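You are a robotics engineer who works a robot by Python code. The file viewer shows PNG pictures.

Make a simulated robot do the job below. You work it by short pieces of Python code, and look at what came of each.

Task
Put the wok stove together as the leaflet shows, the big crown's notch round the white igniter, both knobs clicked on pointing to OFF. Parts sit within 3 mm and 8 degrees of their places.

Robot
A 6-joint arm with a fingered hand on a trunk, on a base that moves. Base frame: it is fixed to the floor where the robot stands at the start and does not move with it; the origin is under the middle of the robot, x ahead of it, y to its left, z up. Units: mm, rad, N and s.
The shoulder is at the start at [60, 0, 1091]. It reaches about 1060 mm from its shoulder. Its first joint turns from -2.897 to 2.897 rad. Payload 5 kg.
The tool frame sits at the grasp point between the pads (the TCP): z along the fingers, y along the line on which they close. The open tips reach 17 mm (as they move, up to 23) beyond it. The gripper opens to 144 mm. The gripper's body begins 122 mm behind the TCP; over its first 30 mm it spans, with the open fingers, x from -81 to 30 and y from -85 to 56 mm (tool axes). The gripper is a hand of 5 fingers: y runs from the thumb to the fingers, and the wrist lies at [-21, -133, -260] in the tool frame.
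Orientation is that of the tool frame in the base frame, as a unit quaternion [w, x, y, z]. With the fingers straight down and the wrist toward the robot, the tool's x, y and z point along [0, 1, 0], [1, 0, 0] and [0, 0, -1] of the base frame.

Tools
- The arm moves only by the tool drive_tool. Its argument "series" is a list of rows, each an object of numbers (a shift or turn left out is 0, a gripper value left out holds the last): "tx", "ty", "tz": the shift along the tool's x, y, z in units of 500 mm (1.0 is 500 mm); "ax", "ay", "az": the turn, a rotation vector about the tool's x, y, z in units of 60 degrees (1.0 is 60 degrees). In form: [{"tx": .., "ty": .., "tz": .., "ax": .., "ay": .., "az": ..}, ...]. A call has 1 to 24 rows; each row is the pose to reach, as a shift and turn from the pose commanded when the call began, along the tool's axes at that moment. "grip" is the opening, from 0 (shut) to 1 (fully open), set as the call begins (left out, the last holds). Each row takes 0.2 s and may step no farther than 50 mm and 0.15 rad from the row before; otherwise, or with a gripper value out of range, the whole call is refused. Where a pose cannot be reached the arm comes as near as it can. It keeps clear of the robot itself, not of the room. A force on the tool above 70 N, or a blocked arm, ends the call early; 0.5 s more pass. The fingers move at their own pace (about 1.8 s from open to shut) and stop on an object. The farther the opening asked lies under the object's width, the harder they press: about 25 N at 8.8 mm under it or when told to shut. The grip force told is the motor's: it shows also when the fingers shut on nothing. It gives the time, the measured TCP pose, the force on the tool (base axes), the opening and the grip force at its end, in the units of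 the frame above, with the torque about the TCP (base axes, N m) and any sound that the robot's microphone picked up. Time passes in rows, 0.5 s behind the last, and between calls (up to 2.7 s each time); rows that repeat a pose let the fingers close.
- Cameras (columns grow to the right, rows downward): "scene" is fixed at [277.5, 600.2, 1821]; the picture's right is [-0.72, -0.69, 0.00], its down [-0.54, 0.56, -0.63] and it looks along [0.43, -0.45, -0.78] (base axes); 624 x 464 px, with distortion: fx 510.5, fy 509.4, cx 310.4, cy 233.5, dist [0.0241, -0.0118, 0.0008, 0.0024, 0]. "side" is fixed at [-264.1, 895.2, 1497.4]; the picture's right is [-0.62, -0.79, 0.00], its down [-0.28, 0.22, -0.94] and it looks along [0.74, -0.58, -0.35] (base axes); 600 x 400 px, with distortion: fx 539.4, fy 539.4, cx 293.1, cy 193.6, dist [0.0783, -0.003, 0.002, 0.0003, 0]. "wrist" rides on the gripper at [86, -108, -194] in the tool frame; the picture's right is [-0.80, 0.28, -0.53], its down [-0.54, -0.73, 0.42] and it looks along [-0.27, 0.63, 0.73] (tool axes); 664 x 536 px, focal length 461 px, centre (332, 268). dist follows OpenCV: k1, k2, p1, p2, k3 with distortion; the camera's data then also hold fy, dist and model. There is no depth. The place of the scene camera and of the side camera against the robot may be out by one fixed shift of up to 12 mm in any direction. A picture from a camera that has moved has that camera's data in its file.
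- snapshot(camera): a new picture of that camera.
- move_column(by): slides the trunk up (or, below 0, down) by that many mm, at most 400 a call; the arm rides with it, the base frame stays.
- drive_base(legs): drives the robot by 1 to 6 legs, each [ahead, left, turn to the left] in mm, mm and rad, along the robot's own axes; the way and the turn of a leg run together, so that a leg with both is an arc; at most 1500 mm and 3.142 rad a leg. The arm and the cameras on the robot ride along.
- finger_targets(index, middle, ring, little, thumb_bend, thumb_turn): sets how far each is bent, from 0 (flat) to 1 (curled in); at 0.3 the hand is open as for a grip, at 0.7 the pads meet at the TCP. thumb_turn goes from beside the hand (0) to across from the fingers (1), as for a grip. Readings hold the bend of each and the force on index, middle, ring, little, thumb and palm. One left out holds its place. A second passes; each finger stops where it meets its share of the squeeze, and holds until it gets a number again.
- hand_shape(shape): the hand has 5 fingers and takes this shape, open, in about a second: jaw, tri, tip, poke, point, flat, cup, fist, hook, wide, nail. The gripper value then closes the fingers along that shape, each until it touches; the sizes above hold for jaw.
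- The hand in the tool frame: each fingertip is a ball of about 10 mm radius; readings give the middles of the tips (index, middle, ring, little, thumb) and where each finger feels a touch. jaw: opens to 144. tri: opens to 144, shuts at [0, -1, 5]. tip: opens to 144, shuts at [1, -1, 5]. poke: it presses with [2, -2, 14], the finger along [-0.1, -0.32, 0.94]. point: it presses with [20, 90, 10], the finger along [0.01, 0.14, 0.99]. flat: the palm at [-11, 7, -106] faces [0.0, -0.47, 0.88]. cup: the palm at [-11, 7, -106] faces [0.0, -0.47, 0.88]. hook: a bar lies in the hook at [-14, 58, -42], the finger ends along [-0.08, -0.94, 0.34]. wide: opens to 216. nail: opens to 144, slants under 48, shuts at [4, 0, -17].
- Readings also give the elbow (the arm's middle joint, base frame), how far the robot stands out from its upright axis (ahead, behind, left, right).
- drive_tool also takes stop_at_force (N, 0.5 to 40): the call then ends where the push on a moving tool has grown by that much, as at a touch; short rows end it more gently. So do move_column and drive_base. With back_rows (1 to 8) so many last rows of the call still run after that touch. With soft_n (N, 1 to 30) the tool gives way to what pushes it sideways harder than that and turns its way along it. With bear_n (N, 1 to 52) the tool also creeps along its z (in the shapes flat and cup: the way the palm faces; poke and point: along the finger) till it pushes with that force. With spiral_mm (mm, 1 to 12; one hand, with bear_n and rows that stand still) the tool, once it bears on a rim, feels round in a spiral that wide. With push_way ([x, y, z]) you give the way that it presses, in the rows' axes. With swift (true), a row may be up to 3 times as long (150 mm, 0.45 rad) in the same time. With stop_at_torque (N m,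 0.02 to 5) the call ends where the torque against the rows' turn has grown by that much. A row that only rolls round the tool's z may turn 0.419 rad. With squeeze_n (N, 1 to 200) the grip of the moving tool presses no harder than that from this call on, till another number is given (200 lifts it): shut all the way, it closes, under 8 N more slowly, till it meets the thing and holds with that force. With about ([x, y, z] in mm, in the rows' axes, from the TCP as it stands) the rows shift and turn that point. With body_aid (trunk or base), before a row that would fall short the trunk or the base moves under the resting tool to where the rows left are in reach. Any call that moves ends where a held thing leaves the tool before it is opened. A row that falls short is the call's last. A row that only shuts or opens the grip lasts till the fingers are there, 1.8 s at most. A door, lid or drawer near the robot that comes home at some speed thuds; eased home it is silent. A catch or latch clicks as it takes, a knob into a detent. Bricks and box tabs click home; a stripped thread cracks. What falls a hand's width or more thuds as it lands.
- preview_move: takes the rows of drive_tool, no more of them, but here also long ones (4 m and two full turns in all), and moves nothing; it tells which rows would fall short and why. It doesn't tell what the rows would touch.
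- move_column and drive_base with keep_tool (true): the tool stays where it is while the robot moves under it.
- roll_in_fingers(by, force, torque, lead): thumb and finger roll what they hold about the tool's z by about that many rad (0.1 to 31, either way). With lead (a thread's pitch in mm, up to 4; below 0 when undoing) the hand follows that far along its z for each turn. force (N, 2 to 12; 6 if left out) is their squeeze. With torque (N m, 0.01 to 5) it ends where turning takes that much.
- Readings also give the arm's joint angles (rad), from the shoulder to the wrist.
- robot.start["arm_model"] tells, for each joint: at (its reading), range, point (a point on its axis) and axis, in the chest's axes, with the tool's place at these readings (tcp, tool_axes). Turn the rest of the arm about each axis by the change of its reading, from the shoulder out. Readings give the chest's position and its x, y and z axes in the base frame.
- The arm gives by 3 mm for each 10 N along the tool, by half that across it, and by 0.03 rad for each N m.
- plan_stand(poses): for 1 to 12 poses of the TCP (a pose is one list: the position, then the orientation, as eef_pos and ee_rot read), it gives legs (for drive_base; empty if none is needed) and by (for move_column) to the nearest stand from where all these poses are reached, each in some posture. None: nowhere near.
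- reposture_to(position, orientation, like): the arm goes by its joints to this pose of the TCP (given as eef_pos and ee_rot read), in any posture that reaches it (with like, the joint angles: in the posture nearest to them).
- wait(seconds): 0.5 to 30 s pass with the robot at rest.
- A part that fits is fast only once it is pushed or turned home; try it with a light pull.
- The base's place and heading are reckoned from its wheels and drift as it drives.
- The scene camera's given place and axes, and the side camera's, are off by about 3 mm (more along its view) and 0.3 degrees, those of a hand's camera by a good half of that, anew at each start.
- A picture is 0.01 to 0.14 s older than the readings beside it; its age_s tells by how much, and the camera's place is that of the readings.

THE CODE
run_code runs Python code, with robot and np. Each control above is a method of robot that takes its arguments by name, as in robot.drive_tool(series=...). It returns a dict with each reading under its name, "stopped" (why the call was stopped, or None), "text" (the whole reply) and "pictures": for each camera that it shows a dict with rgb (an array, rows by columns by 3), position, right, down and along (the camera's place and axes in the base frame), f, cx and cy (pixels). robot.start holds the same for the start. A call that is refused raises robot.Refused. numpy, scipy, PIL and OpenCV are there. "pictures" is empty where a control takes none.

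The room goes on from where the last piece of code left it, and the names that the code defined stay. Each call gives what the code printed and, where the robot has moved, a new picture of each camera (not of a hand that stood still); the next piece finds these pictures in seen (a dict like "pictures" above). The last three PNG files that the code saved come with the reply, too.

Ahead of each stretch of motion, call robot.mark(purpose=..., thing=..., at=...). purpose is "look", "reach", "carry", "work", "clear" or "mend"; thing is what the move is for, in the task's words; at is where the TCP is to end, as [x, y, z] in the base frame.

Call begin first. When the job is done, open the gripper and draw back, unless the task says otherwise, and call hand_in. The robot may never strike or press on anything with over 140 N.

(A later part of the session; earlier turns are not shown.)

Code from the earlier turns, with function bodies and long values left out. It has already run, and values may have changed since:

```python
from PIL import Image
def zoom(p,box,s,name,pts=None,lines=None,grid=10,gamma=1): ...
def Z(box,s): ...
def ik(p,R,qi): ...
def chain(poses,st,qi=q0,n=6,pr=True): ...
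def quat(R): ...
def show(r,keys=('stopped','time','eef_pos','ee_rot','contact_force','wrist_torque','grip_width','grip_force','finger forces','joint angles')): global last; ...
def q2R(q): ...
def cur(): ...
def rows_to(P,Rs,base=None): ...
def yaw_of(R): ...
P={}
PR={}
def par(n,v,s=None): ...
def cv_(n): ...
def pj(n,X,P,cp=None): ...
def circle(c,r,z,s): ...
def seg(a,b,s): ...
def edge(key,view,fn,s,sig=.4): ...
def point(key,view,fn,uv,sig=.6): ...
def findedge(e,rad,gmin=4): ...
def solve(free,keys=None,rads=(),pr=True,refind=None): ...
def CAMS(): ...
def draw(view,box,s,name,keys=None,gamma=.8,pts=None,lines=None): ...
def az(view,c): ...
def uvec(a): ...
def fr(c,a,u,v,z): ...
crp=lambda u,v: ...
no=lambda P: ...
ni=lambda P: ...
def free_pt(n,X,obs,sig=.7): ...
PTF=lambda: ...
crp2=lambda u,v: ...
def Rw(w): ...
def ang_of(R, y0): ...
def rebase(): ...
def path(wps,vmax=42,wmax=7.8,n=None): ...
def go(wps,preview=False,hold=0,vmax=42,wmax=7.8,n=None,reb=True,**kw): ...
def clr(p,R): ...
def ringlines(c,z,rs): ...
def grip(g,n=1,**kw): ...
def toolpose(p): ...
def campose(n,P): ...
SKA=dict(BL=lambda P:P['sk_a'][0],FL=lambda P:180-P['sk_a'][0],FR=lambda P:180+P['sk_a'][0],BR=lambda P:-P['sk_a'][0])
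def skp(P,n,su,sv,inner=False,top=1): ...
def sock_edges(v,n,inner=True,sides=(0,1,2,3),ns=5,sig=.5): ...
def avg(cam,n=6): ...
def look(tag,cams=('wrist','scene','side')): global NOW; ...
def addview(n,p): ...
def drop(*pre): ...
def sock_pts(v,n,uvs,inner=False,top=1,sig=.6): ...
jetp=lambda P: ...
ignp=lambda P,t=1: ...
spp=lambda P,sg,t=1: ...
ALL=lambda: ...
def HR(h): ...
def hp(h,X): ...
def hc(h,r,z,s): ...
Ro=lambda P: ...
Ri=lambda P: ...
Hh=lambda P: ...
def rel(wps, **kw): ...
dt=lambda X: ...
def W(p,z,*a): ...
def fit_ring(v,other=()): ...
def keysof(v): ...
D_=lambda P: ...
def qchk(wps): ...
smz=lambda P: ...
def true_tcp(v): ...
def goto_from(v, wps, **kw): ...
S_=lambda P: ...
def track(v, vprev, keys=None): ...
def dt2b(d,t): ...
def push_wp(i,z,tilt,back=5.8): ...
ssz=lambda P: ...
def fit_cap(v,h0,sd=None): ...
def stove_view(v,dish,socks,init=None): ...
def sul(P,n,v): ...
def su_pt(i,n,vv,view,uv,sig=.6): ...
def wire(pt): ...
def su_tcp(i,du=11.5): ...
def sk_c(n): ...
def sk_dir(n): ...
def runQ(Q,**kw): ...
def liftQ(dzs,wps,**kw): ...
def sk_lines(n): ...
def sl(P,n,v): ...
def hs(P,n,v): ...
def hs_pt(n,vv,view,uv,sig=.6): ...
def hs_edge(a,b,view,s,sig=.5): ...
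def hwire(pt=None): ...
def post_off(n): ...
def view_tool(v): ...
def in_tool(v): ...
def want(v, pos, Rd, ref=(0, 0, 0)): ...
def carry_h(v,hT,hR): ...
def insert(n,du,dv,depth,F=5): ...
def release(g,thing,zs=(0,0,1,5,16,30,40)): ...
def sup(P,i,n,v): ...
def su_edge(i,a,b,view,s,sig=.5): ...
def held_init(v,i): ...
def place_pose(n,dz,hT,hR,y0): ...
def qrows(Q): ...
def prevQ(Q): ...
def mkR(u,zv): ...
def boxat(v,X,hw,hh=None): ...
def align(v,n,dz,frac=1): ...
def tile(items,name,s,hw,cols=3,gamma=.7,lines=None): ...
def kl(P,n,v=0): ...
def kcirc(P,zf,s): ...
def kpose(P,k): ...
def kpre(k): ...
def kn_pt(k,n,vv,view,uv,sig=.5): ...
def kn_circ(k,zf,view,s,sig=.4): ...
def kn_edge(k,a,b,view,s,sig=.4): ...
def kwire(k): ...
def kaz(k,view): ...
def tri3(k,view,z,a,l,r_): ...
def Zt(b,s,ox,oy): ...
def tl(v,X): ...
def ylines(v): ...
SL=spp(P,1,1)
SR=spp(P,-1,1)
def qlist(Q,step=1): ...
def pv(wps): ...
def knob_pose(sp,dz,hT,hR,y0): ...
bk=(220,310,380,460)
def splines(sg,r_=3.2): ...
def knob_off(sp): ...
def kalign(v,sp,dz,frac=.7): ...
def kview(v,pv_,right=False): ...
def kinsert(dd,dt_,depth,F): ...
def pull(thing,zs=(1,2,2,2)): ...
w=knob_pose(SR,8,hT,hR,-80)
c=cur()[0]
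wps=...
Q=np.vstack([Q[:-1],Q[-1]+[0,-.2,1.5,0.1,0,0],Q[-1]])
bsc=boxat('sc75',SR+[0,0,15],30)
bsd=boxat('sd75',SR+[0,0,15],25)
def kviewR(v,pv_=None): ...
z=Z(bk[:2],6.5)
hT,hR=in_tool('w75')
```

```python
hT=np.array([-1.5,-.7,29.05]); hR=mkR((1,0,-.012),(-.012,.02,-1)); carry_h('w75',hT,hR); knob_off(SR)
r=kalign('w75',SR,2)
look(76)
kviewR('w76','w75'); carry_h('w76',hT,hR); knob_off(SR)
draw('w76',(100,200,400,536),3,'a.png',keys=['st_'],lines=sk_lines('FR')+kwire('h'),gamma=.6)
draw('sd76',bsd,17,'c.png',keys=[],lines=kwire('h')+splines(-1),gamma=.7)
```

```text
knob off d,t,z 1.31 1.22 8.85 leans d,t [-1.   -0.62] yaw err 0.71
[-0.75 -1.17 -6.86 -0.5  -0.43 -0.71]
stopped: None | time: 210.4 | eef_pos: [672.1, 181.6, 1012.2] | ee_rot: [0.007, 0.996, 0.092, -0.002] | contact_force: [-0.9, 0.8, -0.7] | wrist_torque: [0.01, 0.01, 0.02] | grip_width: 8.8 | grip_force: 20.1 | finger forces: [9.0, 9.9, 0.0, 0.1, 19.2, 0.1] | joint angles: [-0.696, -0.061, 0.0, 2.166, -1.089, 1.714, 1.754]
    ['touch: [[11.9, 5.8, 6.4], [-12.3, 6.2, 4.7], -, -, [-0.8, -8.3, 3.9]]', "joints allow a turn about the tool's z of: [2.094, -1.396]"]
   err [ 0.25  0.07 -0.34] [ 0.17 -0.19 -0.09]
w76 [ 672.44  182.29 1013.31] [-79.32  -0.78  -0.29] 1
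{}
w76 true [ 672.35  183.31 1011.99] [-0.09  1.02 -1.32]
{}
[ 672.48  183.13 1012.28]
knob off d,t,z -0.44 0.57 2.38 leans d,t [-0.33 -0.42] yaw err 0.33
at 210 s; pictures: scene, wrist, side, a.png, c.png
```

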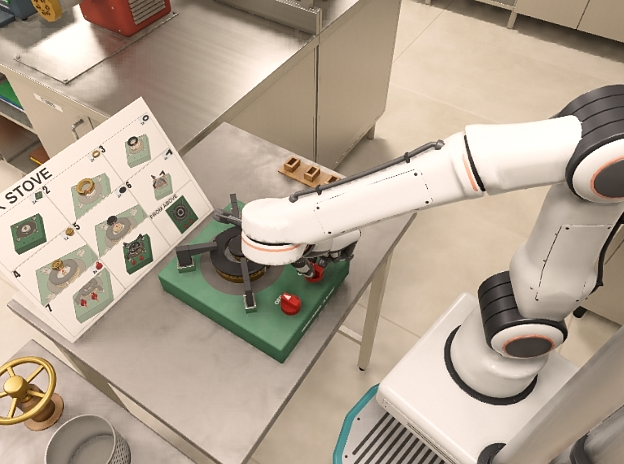

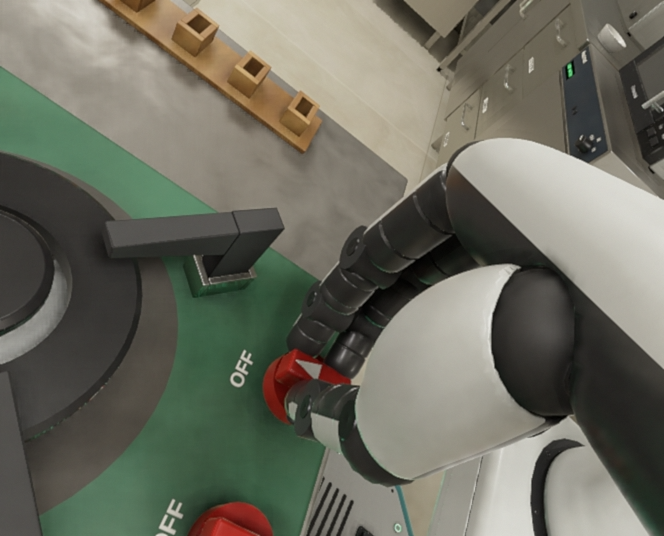

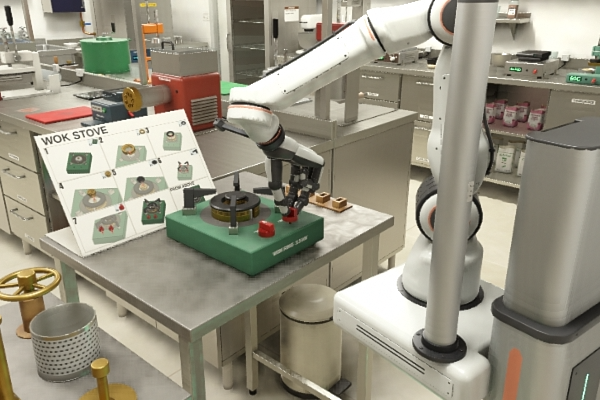

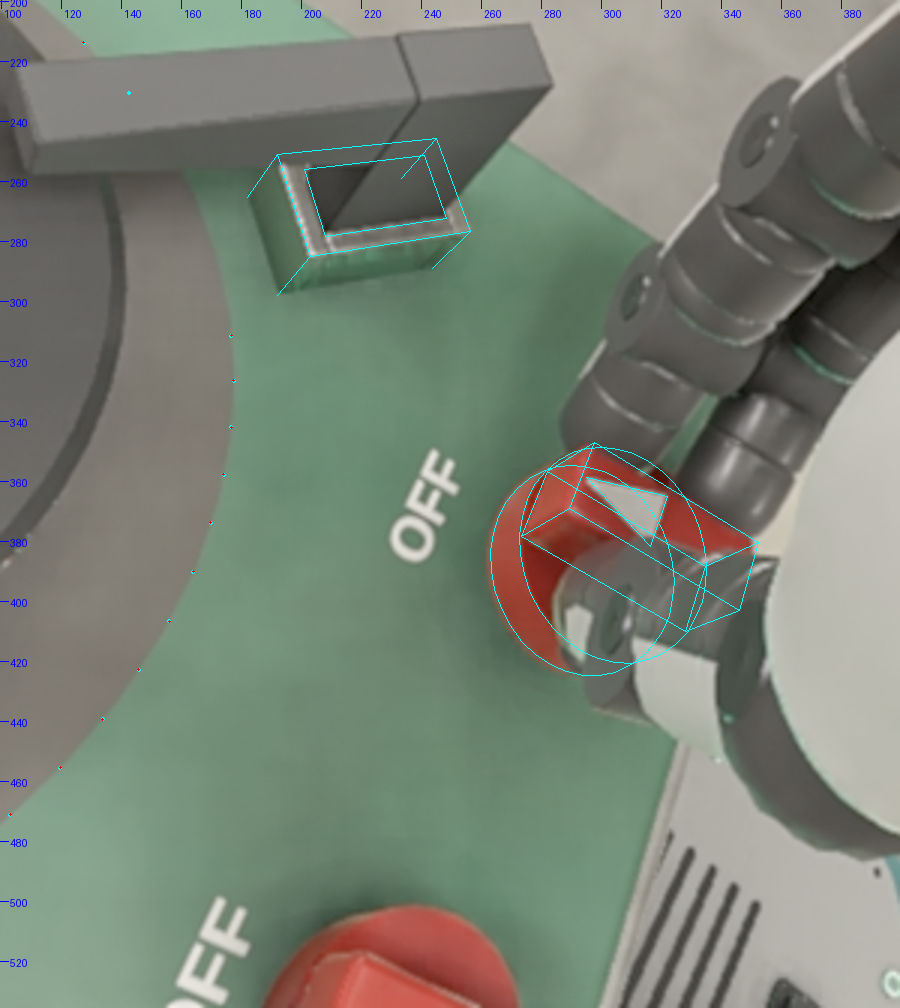

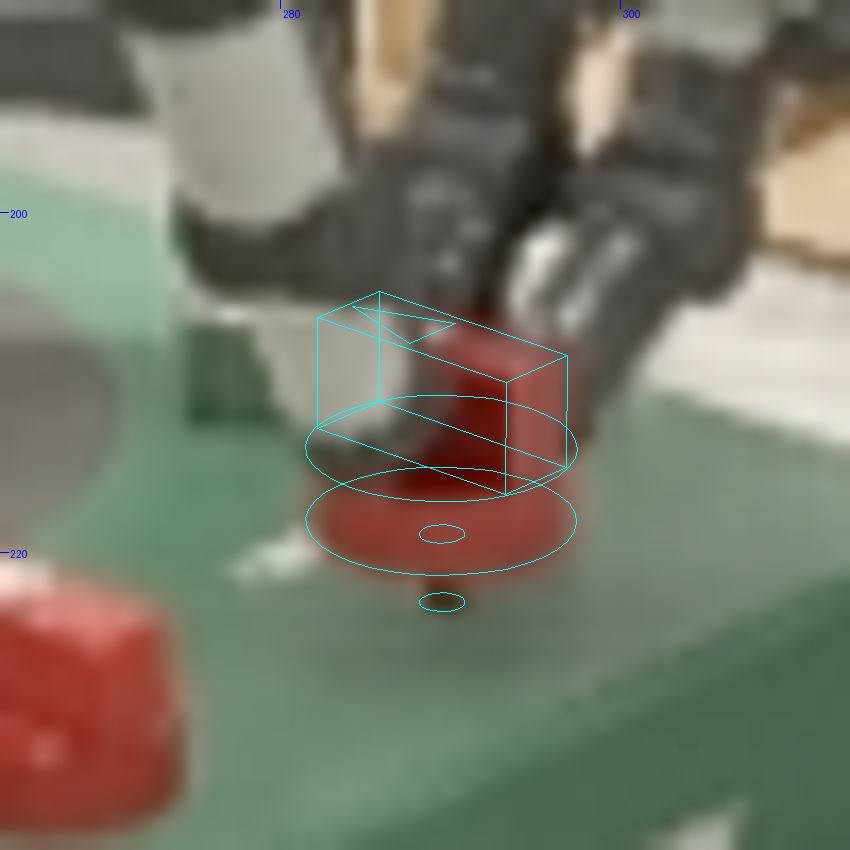

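```python
robot.mark(purpose='work',thing='second knob',at=[float(cur()[0][0]),float(cur()[0][1]),999.])
r=kinsert(-.25,.5,18,9)
look(77)
kviewR('w77','w76'); carry_h('w77',hT,hR); knob_off(SR)
draw('w77',bk,6,'a.png',keys=[],lines=splines(-1)+kwire('h'),gamma=.6)
```

```text
stopped: stopped in row 9: the force on the tool changed by as much as was asked; the commanded pose now lies on the row's line, as far along as the tool got | time: 212.6 | eef_pos: [671.4, 180.4, 1000.6] | ee_rot: [0.007, 0.996, 0.092, -0.002] | contact_force: [0.0, -0.4, 2.6] | wrist_torque: [-0.08, -0.06, -0.04] | grip_width: 7.5 | grip_force: 20.4 | finger forces: [12.4, 9.4, 0.1, 0.0, 18.9, 0.0] | joint angles: [-0.696, -0.045, 0.0, 2.183, -1.079, 1.679, 1.787]
    ['touch: [[11.2, 6.7, 7.1], [-11.1, 5.3, 4.3], -, -, [0.2, -7.8, 4.0]]', "joints allow a turn about the tool's z of: [2.094, -1.222]", 'heard: snap', "stopped in row 9: the force on the tool changed by as much as was asked; the commanded pose now lies on the row's line, as far along as the tool got"]
went [ -0.7  -1.2 -11.6]
w77 [ 671.08  182.33 1000.21] [-79.44  -0.7   -0.18] 1
{}
w77 true [ 672.31  182.77 1000.31] [1.24 0.44 0.1 ]
{}
[ 672.15  182.89 1000.15]
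knob off d,t,z -0.7 0.41 -9.77 leans d,t [-0.55 -0.44] yaw err 0.03
at 213 s; pictures: scene, wrist, side, a.png
```

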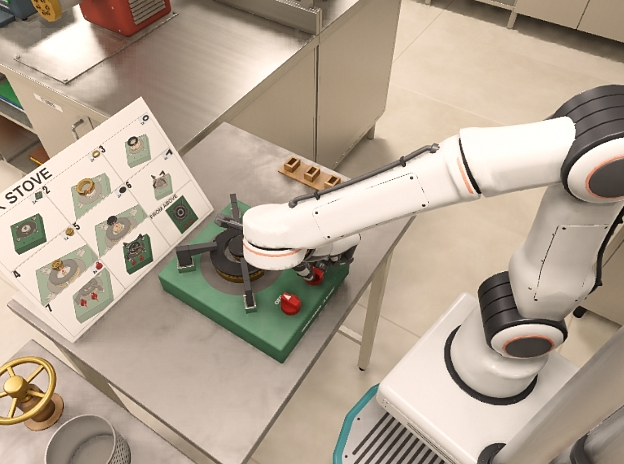

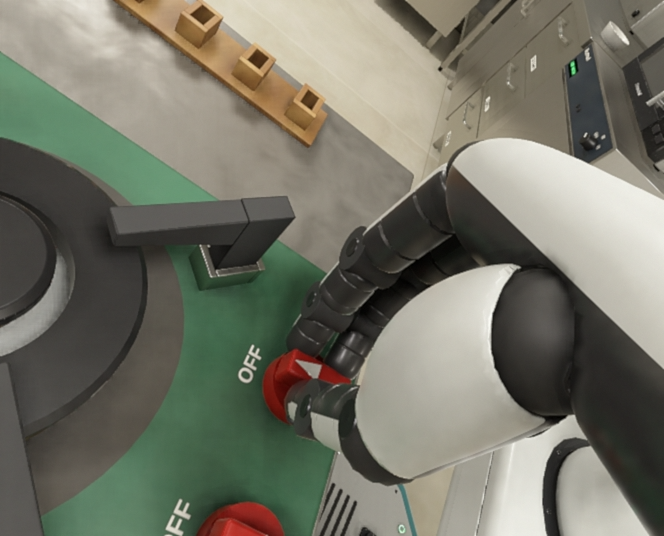

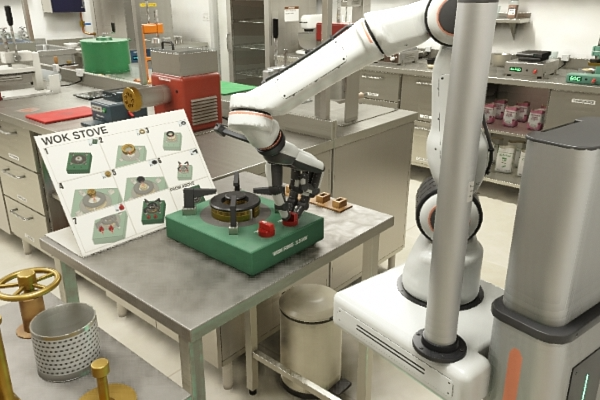

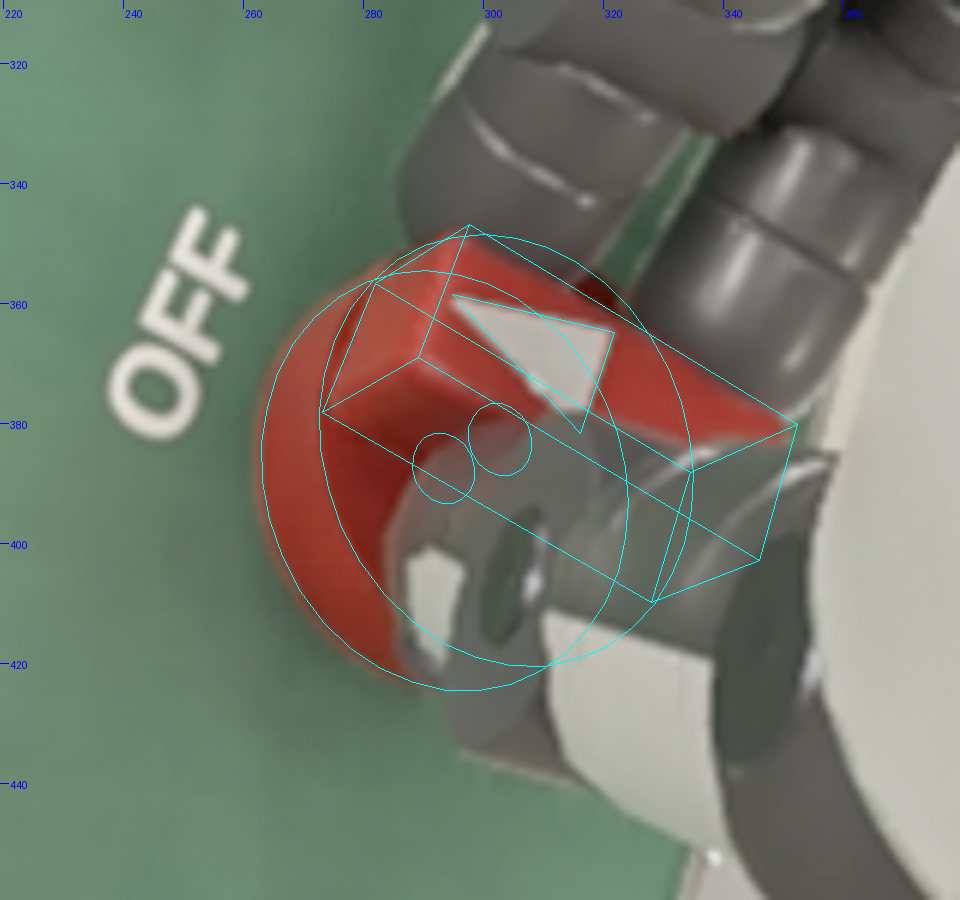

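```python
r=pull('second knob',zs=(1,1.9,1.9,1.9))
```

```text
stopped: None | time: 213.6 | eef_pos: [671.4, 180.7, 1001.0] | ee_rot: [0.007, 0.996, 0.092, -0.003] | contact_force: [-1.0, -2.9, -3.8] | wrist_torque: [-0.04, -0.05, 0.0] | grip_width: 7.0 | grip_force: 19.8 | finger forces: [9.7, 9.8, 0.1, 0.0, 17.5, 0.1] | joint angles: [-0.696, -0.045, 0.0, 2.18, -1.08, 1.681, 1.784]
    ['mean force: [0.11, -2.29, -3.73]', 'touch: [[11.8, 6.1, 5.3], [-11.5, 6.3, 5.5], -, -, [0.1, -8.3, 4.2]]', "joints allow a turn about the tool's z of: [2.094, -1.222]"]
   err [ 0.   0.3 -1.5] [-0.01  0.11 -0.  ]
went [0.  0.3 0.4]
at 214 s; pictures: scene, wrist, side
```

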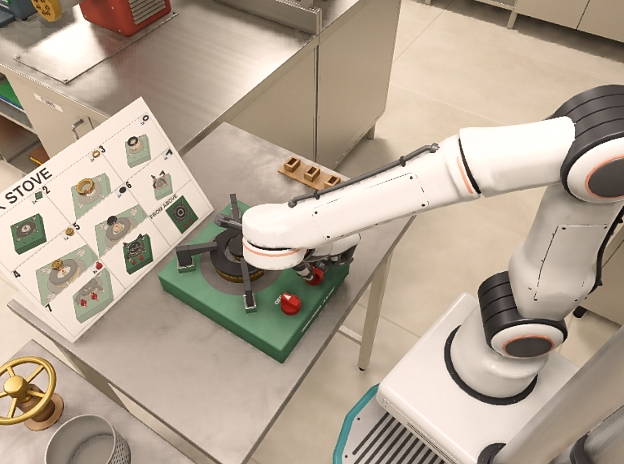

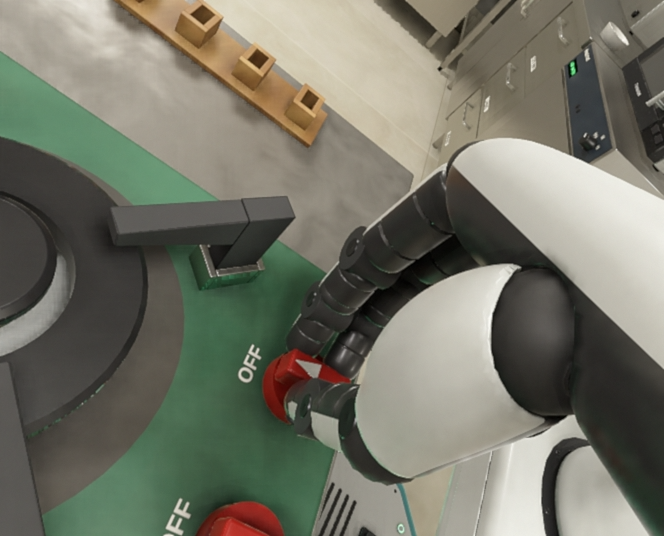

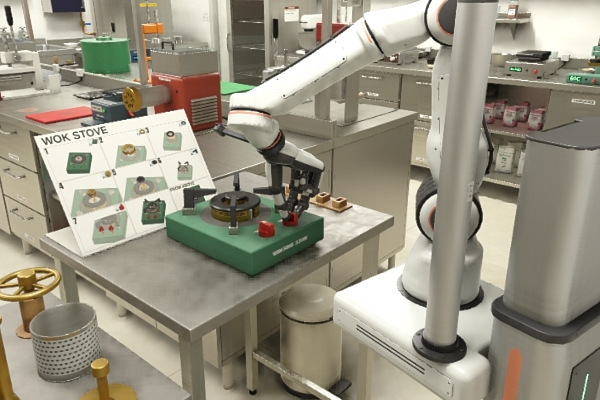

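```python
r=release(0.2,'second knob',zs=(0,0,1,5,16,32,50))
look(78)
if not r['stopped'] and r['grip_width']>20:
    robot.mark(purpose='clear',thing='wok stove',at=[680.,70.,1140.])
    r=go([(672,160,1105,-79),(680,70,1140,-79)],grip=0.8,vmax=36)
    look(79)
zoom(cv_('sc79'),(150,180,360,365),5,'a.png',grid=20,gamma=.8)
zoom(cv_('sd79'),(155,160,335,285),6,'b.png',grid=20,gamma=.8)
zoom(cv_('w78'),(0,150,400,536),2.6,'c.png',grid=20,gamma=.7)
```

```text
stopped: None | time: 217.2 | eef_pos: [670.8, 181.6, 1052.1] | ee_rot: [0.006, 0.996, 0.093, -0.001] | contact_force: [-0.6, -0.8, -1.1] | wrist_torque: [-0.03, -0.03, 0.02] | grip_width: 28.5 | grip_force: 0.0 | finger forces: [0.0, 0.1, 0.1, 0.0, 0.0, 0.0] | joint angles: [-0.695, -0.11, 0.0, 2.108, -1.138, 1.833, 1.641]
    ["joints allow a turn about the tool's z of: [2.094, -1.571]"]
   err [-0.6  0.9  1.1] [ 0.14 -0.22  0.12]
w78 [ 673.16  182.57 1053.69] [-79.39  -0.73  -0.2 ] 1
stopped: None | time: 218.8 | eef_pos: [683.0, 69.4, 1141.0] | ee_rot: [-0.002, 0.995, 0.095, -0.002] | contact_force: [-0.4, 0.7, -0.4] | wrist_torque: [-0.03, -0.04, 0.01] | grip_width: 116.1 | grip_force: 0.0 | finger forces: [0.0, 0.0, 0.0, 0.1, 0.0, 0.1] | joint angles: [-0.408, -0.312, 0.0, 2.07, -1.227, 1.885, 1.251]
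    ["joints allow a turn about the tool's z of: [2.618, -0.873]"]
   err [ 3.  -0.6  1. ] [ 0.21  0.25 -0.09]
w79 [ 682.95   70.1  1142.22] [-79.03   0.02  -0.23] 1
at 219 s; pictures: scene, wrist, side, a.png, b.png, c.png
```

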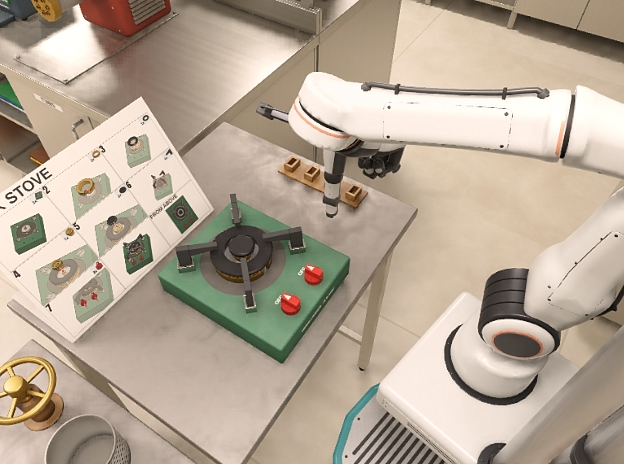

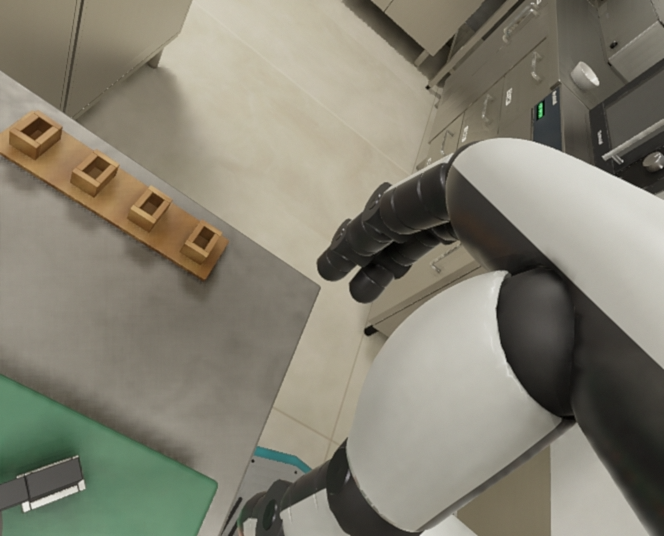

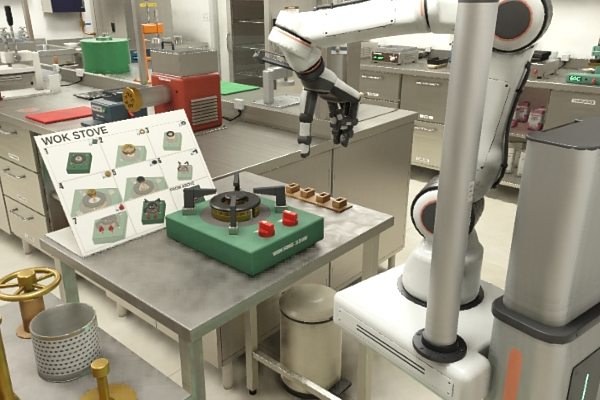

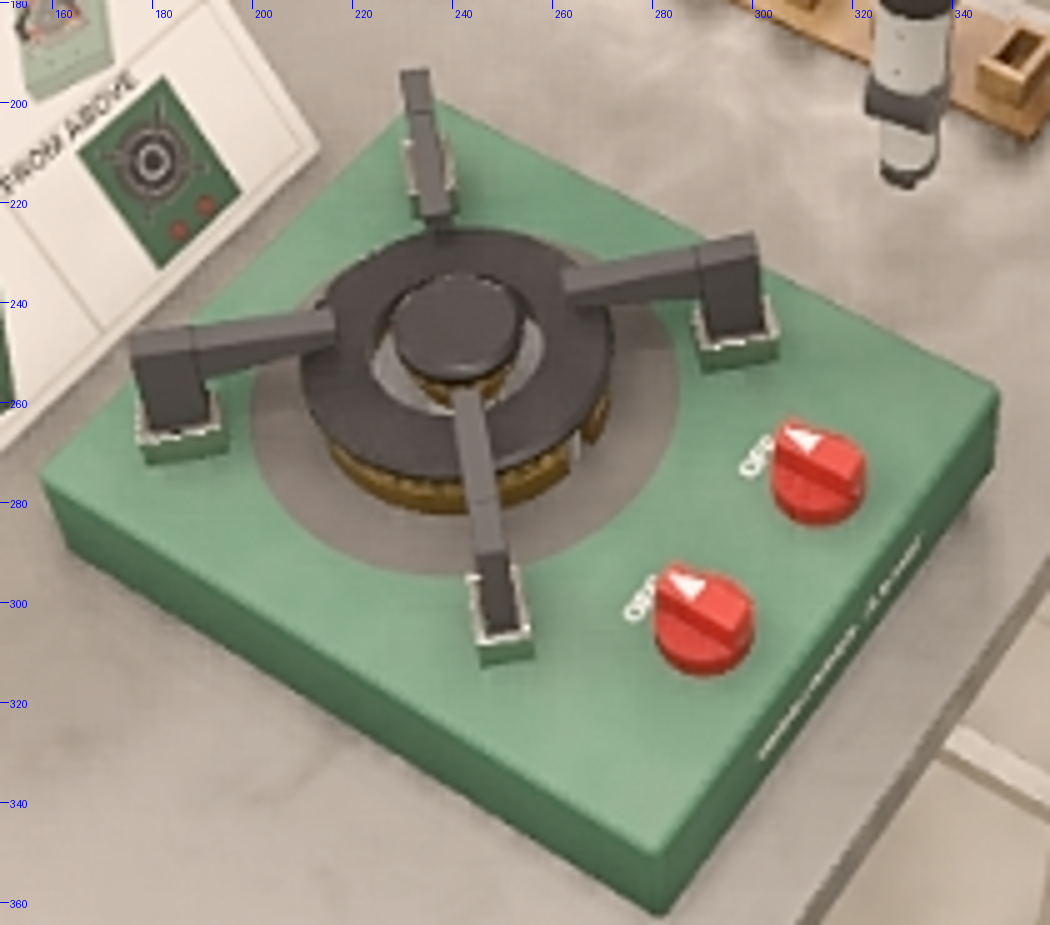

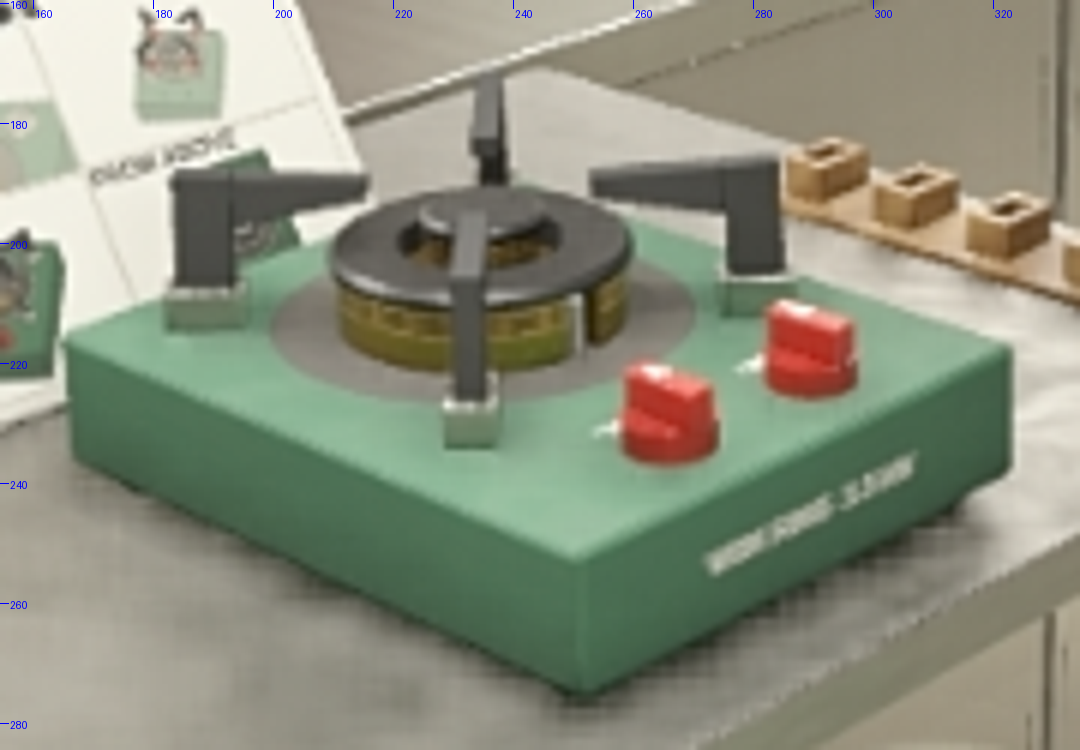

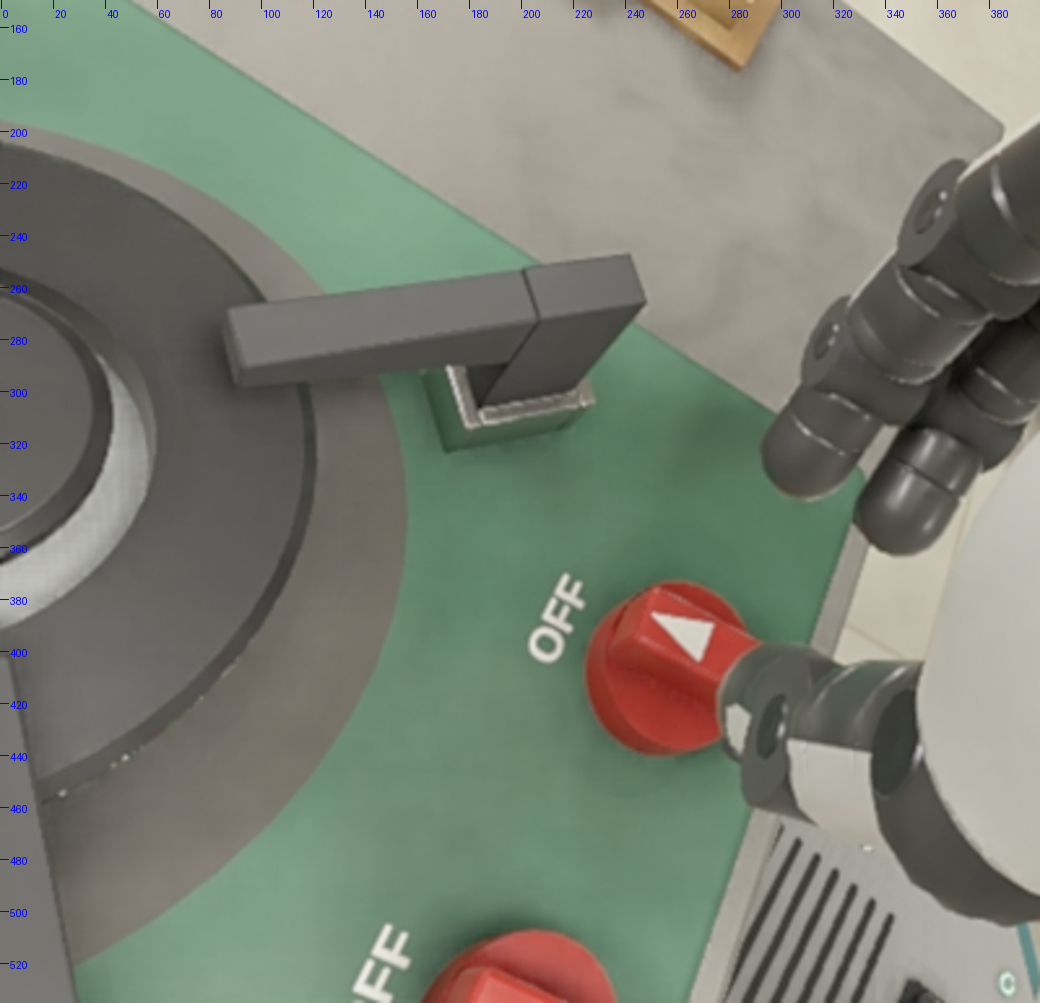

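```python
L=[]
for n in SKA:
    h=np.r_[sk_c(n)[:2],P['st_z'][0]+P['suL'][0]+.5,0,0,sk_dir(n)]
    L+=hwire(lambda nn,vv:hp(h,sl(P,nn,vv))[0])
for sp in(SL,SR):
    P['h']=np.r_[sp[:2],P['st_z'][0]+.5,0,0,P['st_a'][0]]; L+=kwire('h')
kviewR('w78')
draw('w78',(0,150,400,536),2.6,'a.png',keys=[],lines=L,gamma=.7)
draw('sd79',(165,165,305,245),8,'b.png',keys=[],lines=L,gamma=.8)
draw('sc79',(165,185,335,325),6.4,'c.png',keys=[],lines=L,gamma=.8)
# fit each seated support in scene+side
for n in SKA:
    drop('h_'); P['h']=np.r_[sk_c(n)[:2],P['st_z'][0]+P['suL'][0]+.5,0,0,sk_dir(n)]; PR['h']=(P['h'].copy(),np.array([3,3,3,4,4,4]))
    for v in('sc79','sd79'):
        c_=campose(v,P)[1]-P['h'][:3]; near=1 if c_[:2]@uvec(sk_dir(n)+90)[:2]>0 else -1
        hs_edge(('back',-near),('tip',-near),v,np.linspace(.05,.8,7),.5)
        if n in('BL','FR'):
            hs_edge(('root',near),('tipb',near),v,np.linspace(.15,.7,4),.5); hs_edge(('back',near),('bb',near),v,np.linspace(.15,.55,4),.5); hs_edge(('root',near),('fb',near),v,np.linspace(.15,.5,3),.5)
        else: hs_edge(('back',near),('tip',near),v,np.linspace(.05,.8,7),.5); hs_edge(('back',1),('back',-1),v,[.35,.65],.5)
    solve(['h'],keys=['h_'],rads=(1.5,1.2),pr=False); print(n,end=' '); post_off(n)
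```

```text
{}
w78 true [ 672.29  183.03 1053.26] [-0.87  0.47 -0.43]
{}
[ 672.61  182.63 1053.72]
BL post bottom [870.75 341.32 970.76] off u,v,z 0.27 -0.07 -17.3 top leans u,v deg [1.97 0.28] yaw err -0.39
FL post bottom [714.67 311.34 971.91] off u,v,z 1.04 -0.82 -16.15 top leans u,v deg [1.37 0.35] yaw err -0.25
FR post bottom [744.15 155.06 970.25] off u,v,z 0.1 -1.04 -17.81 top leans u,v deg [1.77 0.55] yaw err 0.89
BR post bottom [901.45 183.42 970.07] off u,v,z -1.85 -0.01 -17.99 top leans u,v deg [2.75 0.52] yaw err -0.03
at 219 s; pictures: a.png, b.png, c.png
```

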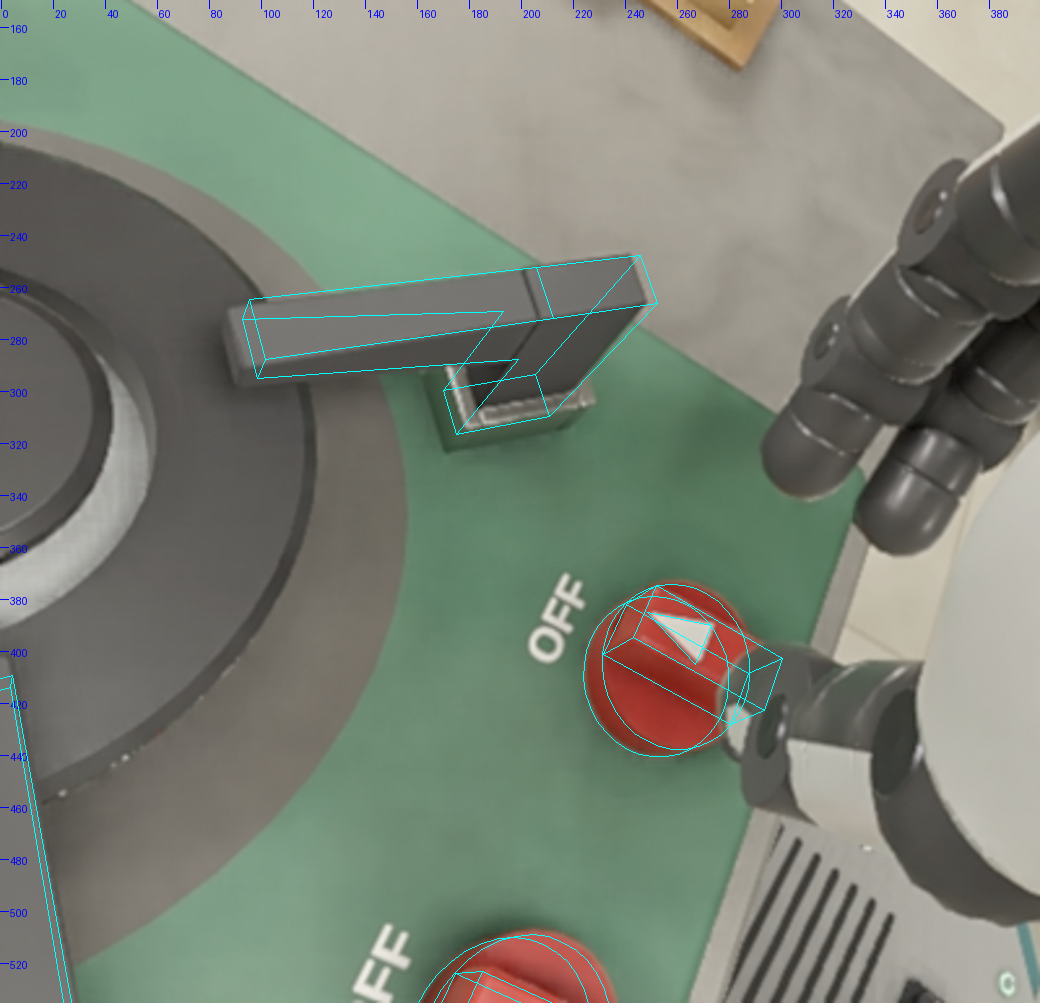

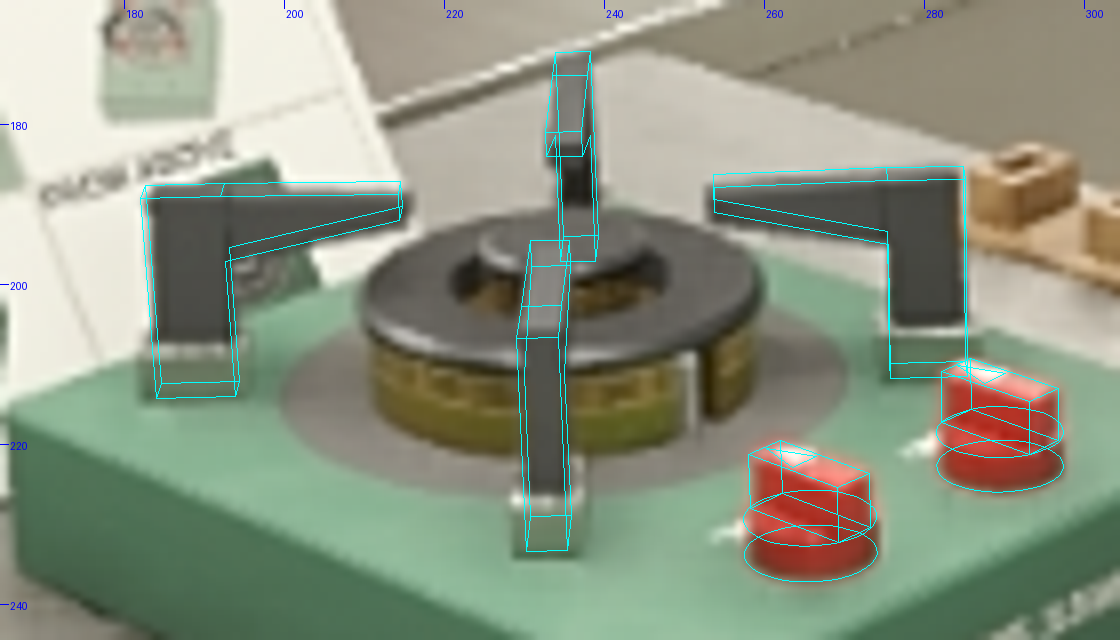

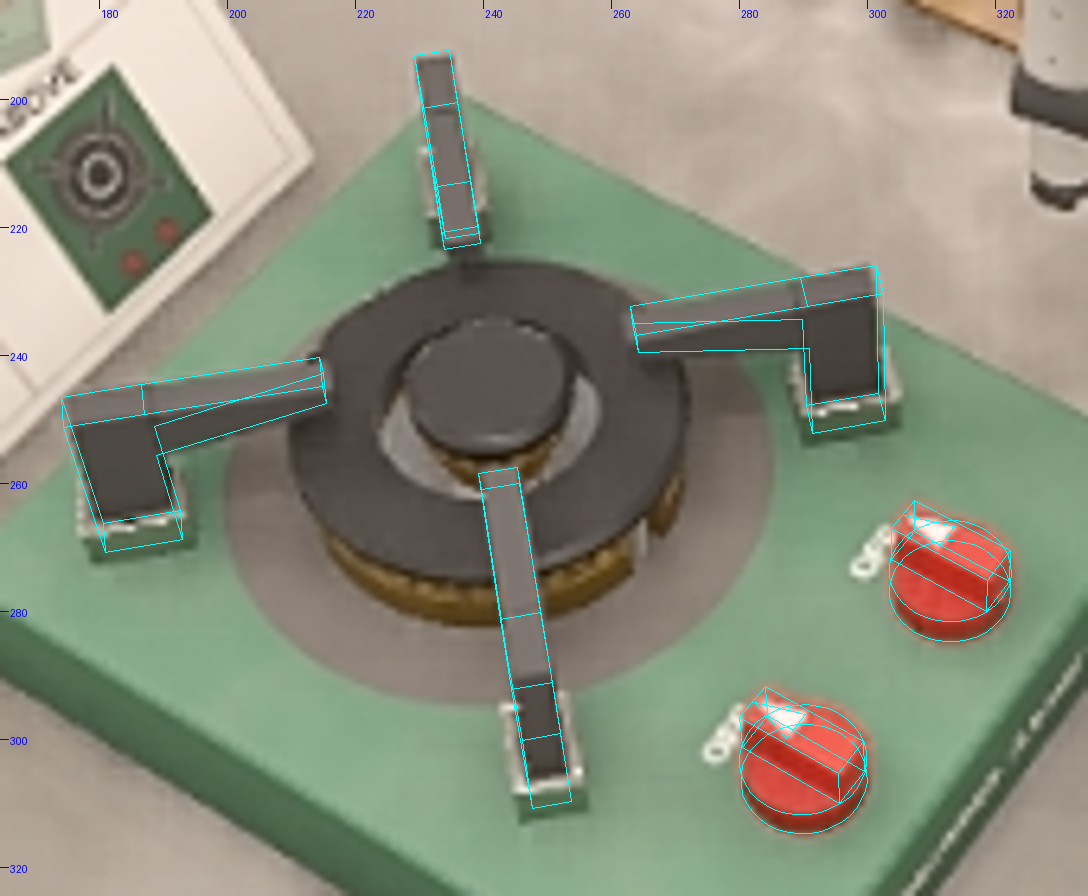

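```python
a=zoom(cv_('w38'),(0,0,420,290),2.5,'a.png',grid=0,gamma=1)
b=zoom(cv_('w60'),(20,30,180,170),5,None,grid=0); c_=zoom(cv_('w52'),(205,0,590,250),2.6,None,grid=0)
T=Image.new('RGB',(1000,1350)); T.paste(b,(0,0)); T.paste(c_,(0,700)); T.save('b.png')
i1=zoom(cv_('sc34'),(200,218,282,292),6,None,grid=10,gamma=.7); i2=zoom(cv_('sc79'),(200,218,282,292),6,None,grid=10,gamma=.7)
i3=zoom(cv_('sd34'),(195,180,277,232),6,None,grid=10,gamma=.7); i4=zoom(cv_('sd79'),(195,180,277,232),6,None,grid=10,gamma=.7)
T=Image.new('RGB',(984,756)); T.paste(i1,(0,0)); T.paste(i2,(492,0)); T.paste(i3,(0,444)); T.paste(i4,(492,444)); T.save('c.png')
```

```text
at 219 s; pictures: a.png, b.png, c.png
```

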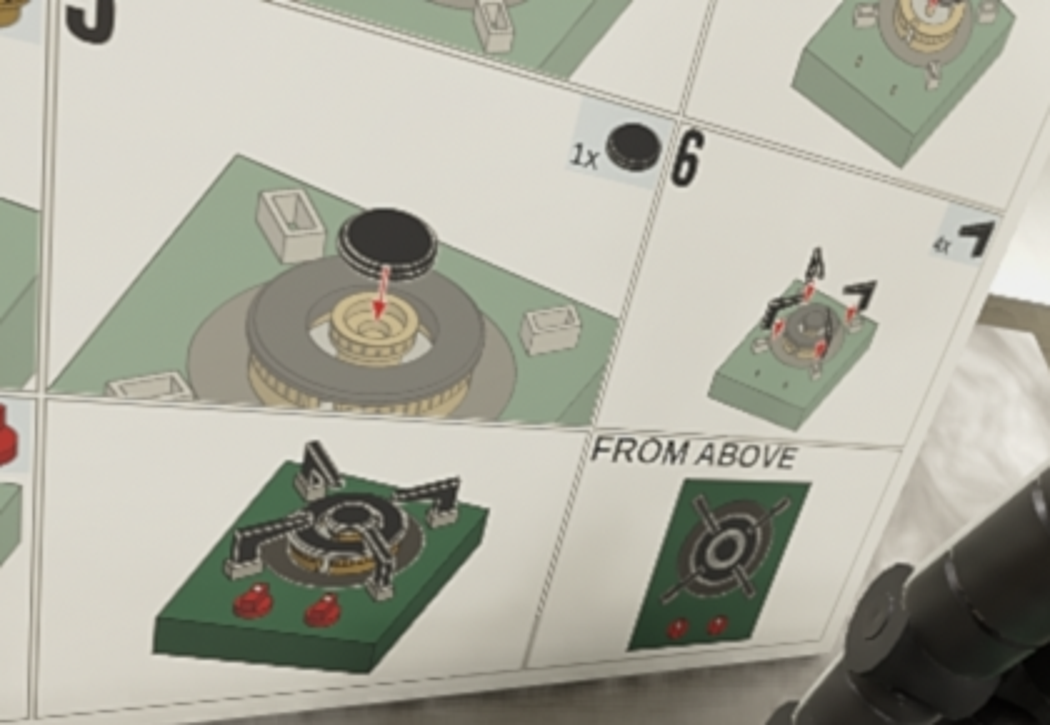

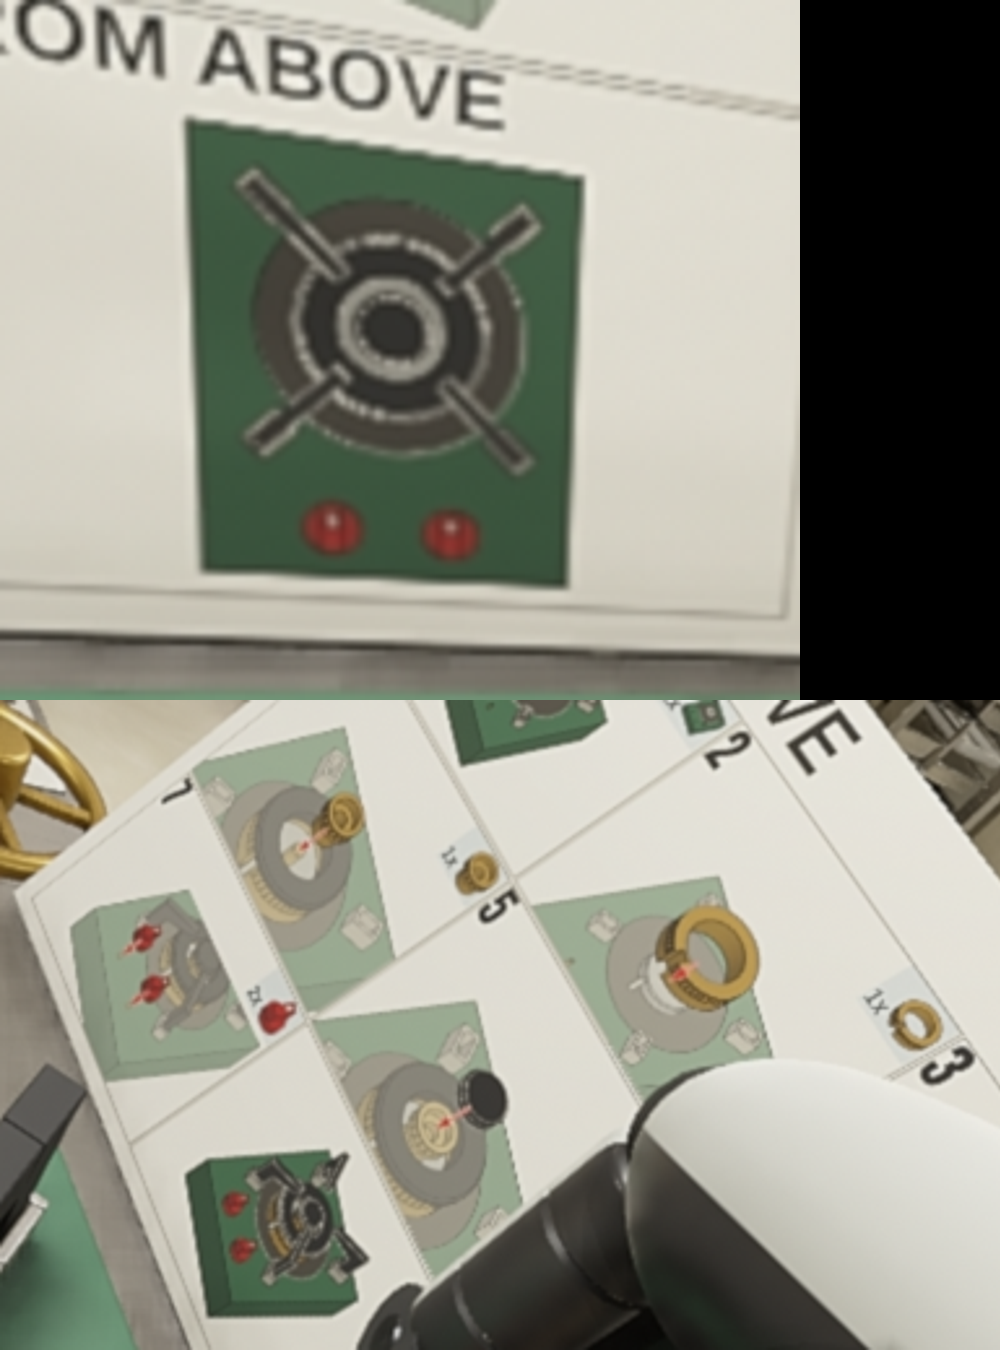

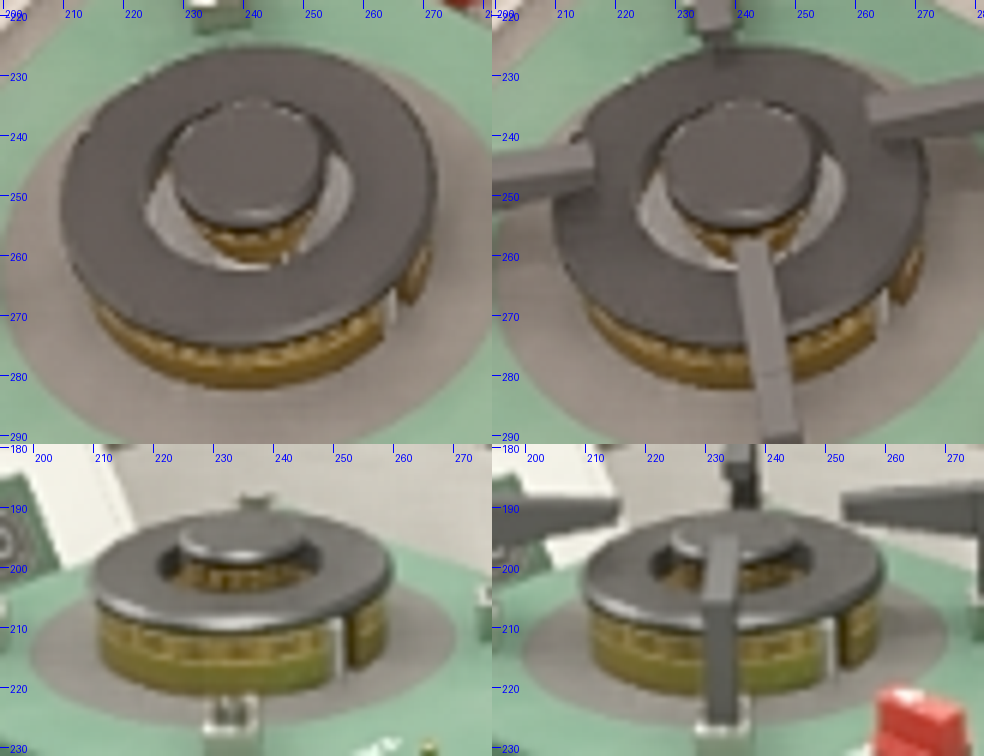

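```python
kview('w71','w70')
for sp,v,box,s,pts in((SL,'w71',(160,300),4,((396,331),(480,403),(499,340))),(SR,'w78',(0,150),2.6,((650,612),(698,663),(714,624)))):
    drop('h_'); P['h']=np.r_[sp[:2],P['st_z'][0]+.5,0,0,P['st_a'][0]]; PR['h']=(P['h'].copy(),np.array([3,3,2,2,2,8]))
    tri3('h',v,Z(box,s),*pts)
    kn_circ('h',0,v,kaz('h',v)+np.linspace(-70,70,11)); kn_circ('h',1,v,np.linspace(-120,-40,6))
    for vv in('sc79','sd79'): kn_circ('h',0,vv,kaz('h',vv)+np.linspace(-75,75,9),.6)
    solve(['h'],keys=['h_'],rads=(2,1.2),pr=False); knob_off(np.r_[sp[:2],P['st_z'][0]])
    draw(v,(200,345,330,455),6,('a' if v=='w71' else 'b')+'.png',keys=[],lines=kwire('h'),gamma=.7)
```

```text
{}
w71 true [ 656.36  259.83 1036.62] [1.25 0.52 0.08]
{}
[ 656.55  260.06 1037.72]
knob off d,t,z 0.07 -0.6 1.51 leans d,t [-1.47  0.15] yaw err -0.35
knob off d,t,z -0.15 -0.42 0.87 leans d,t [-0.29  0.24] yaw err 0.04
at 219 s; pictures: a.png, b.png
```

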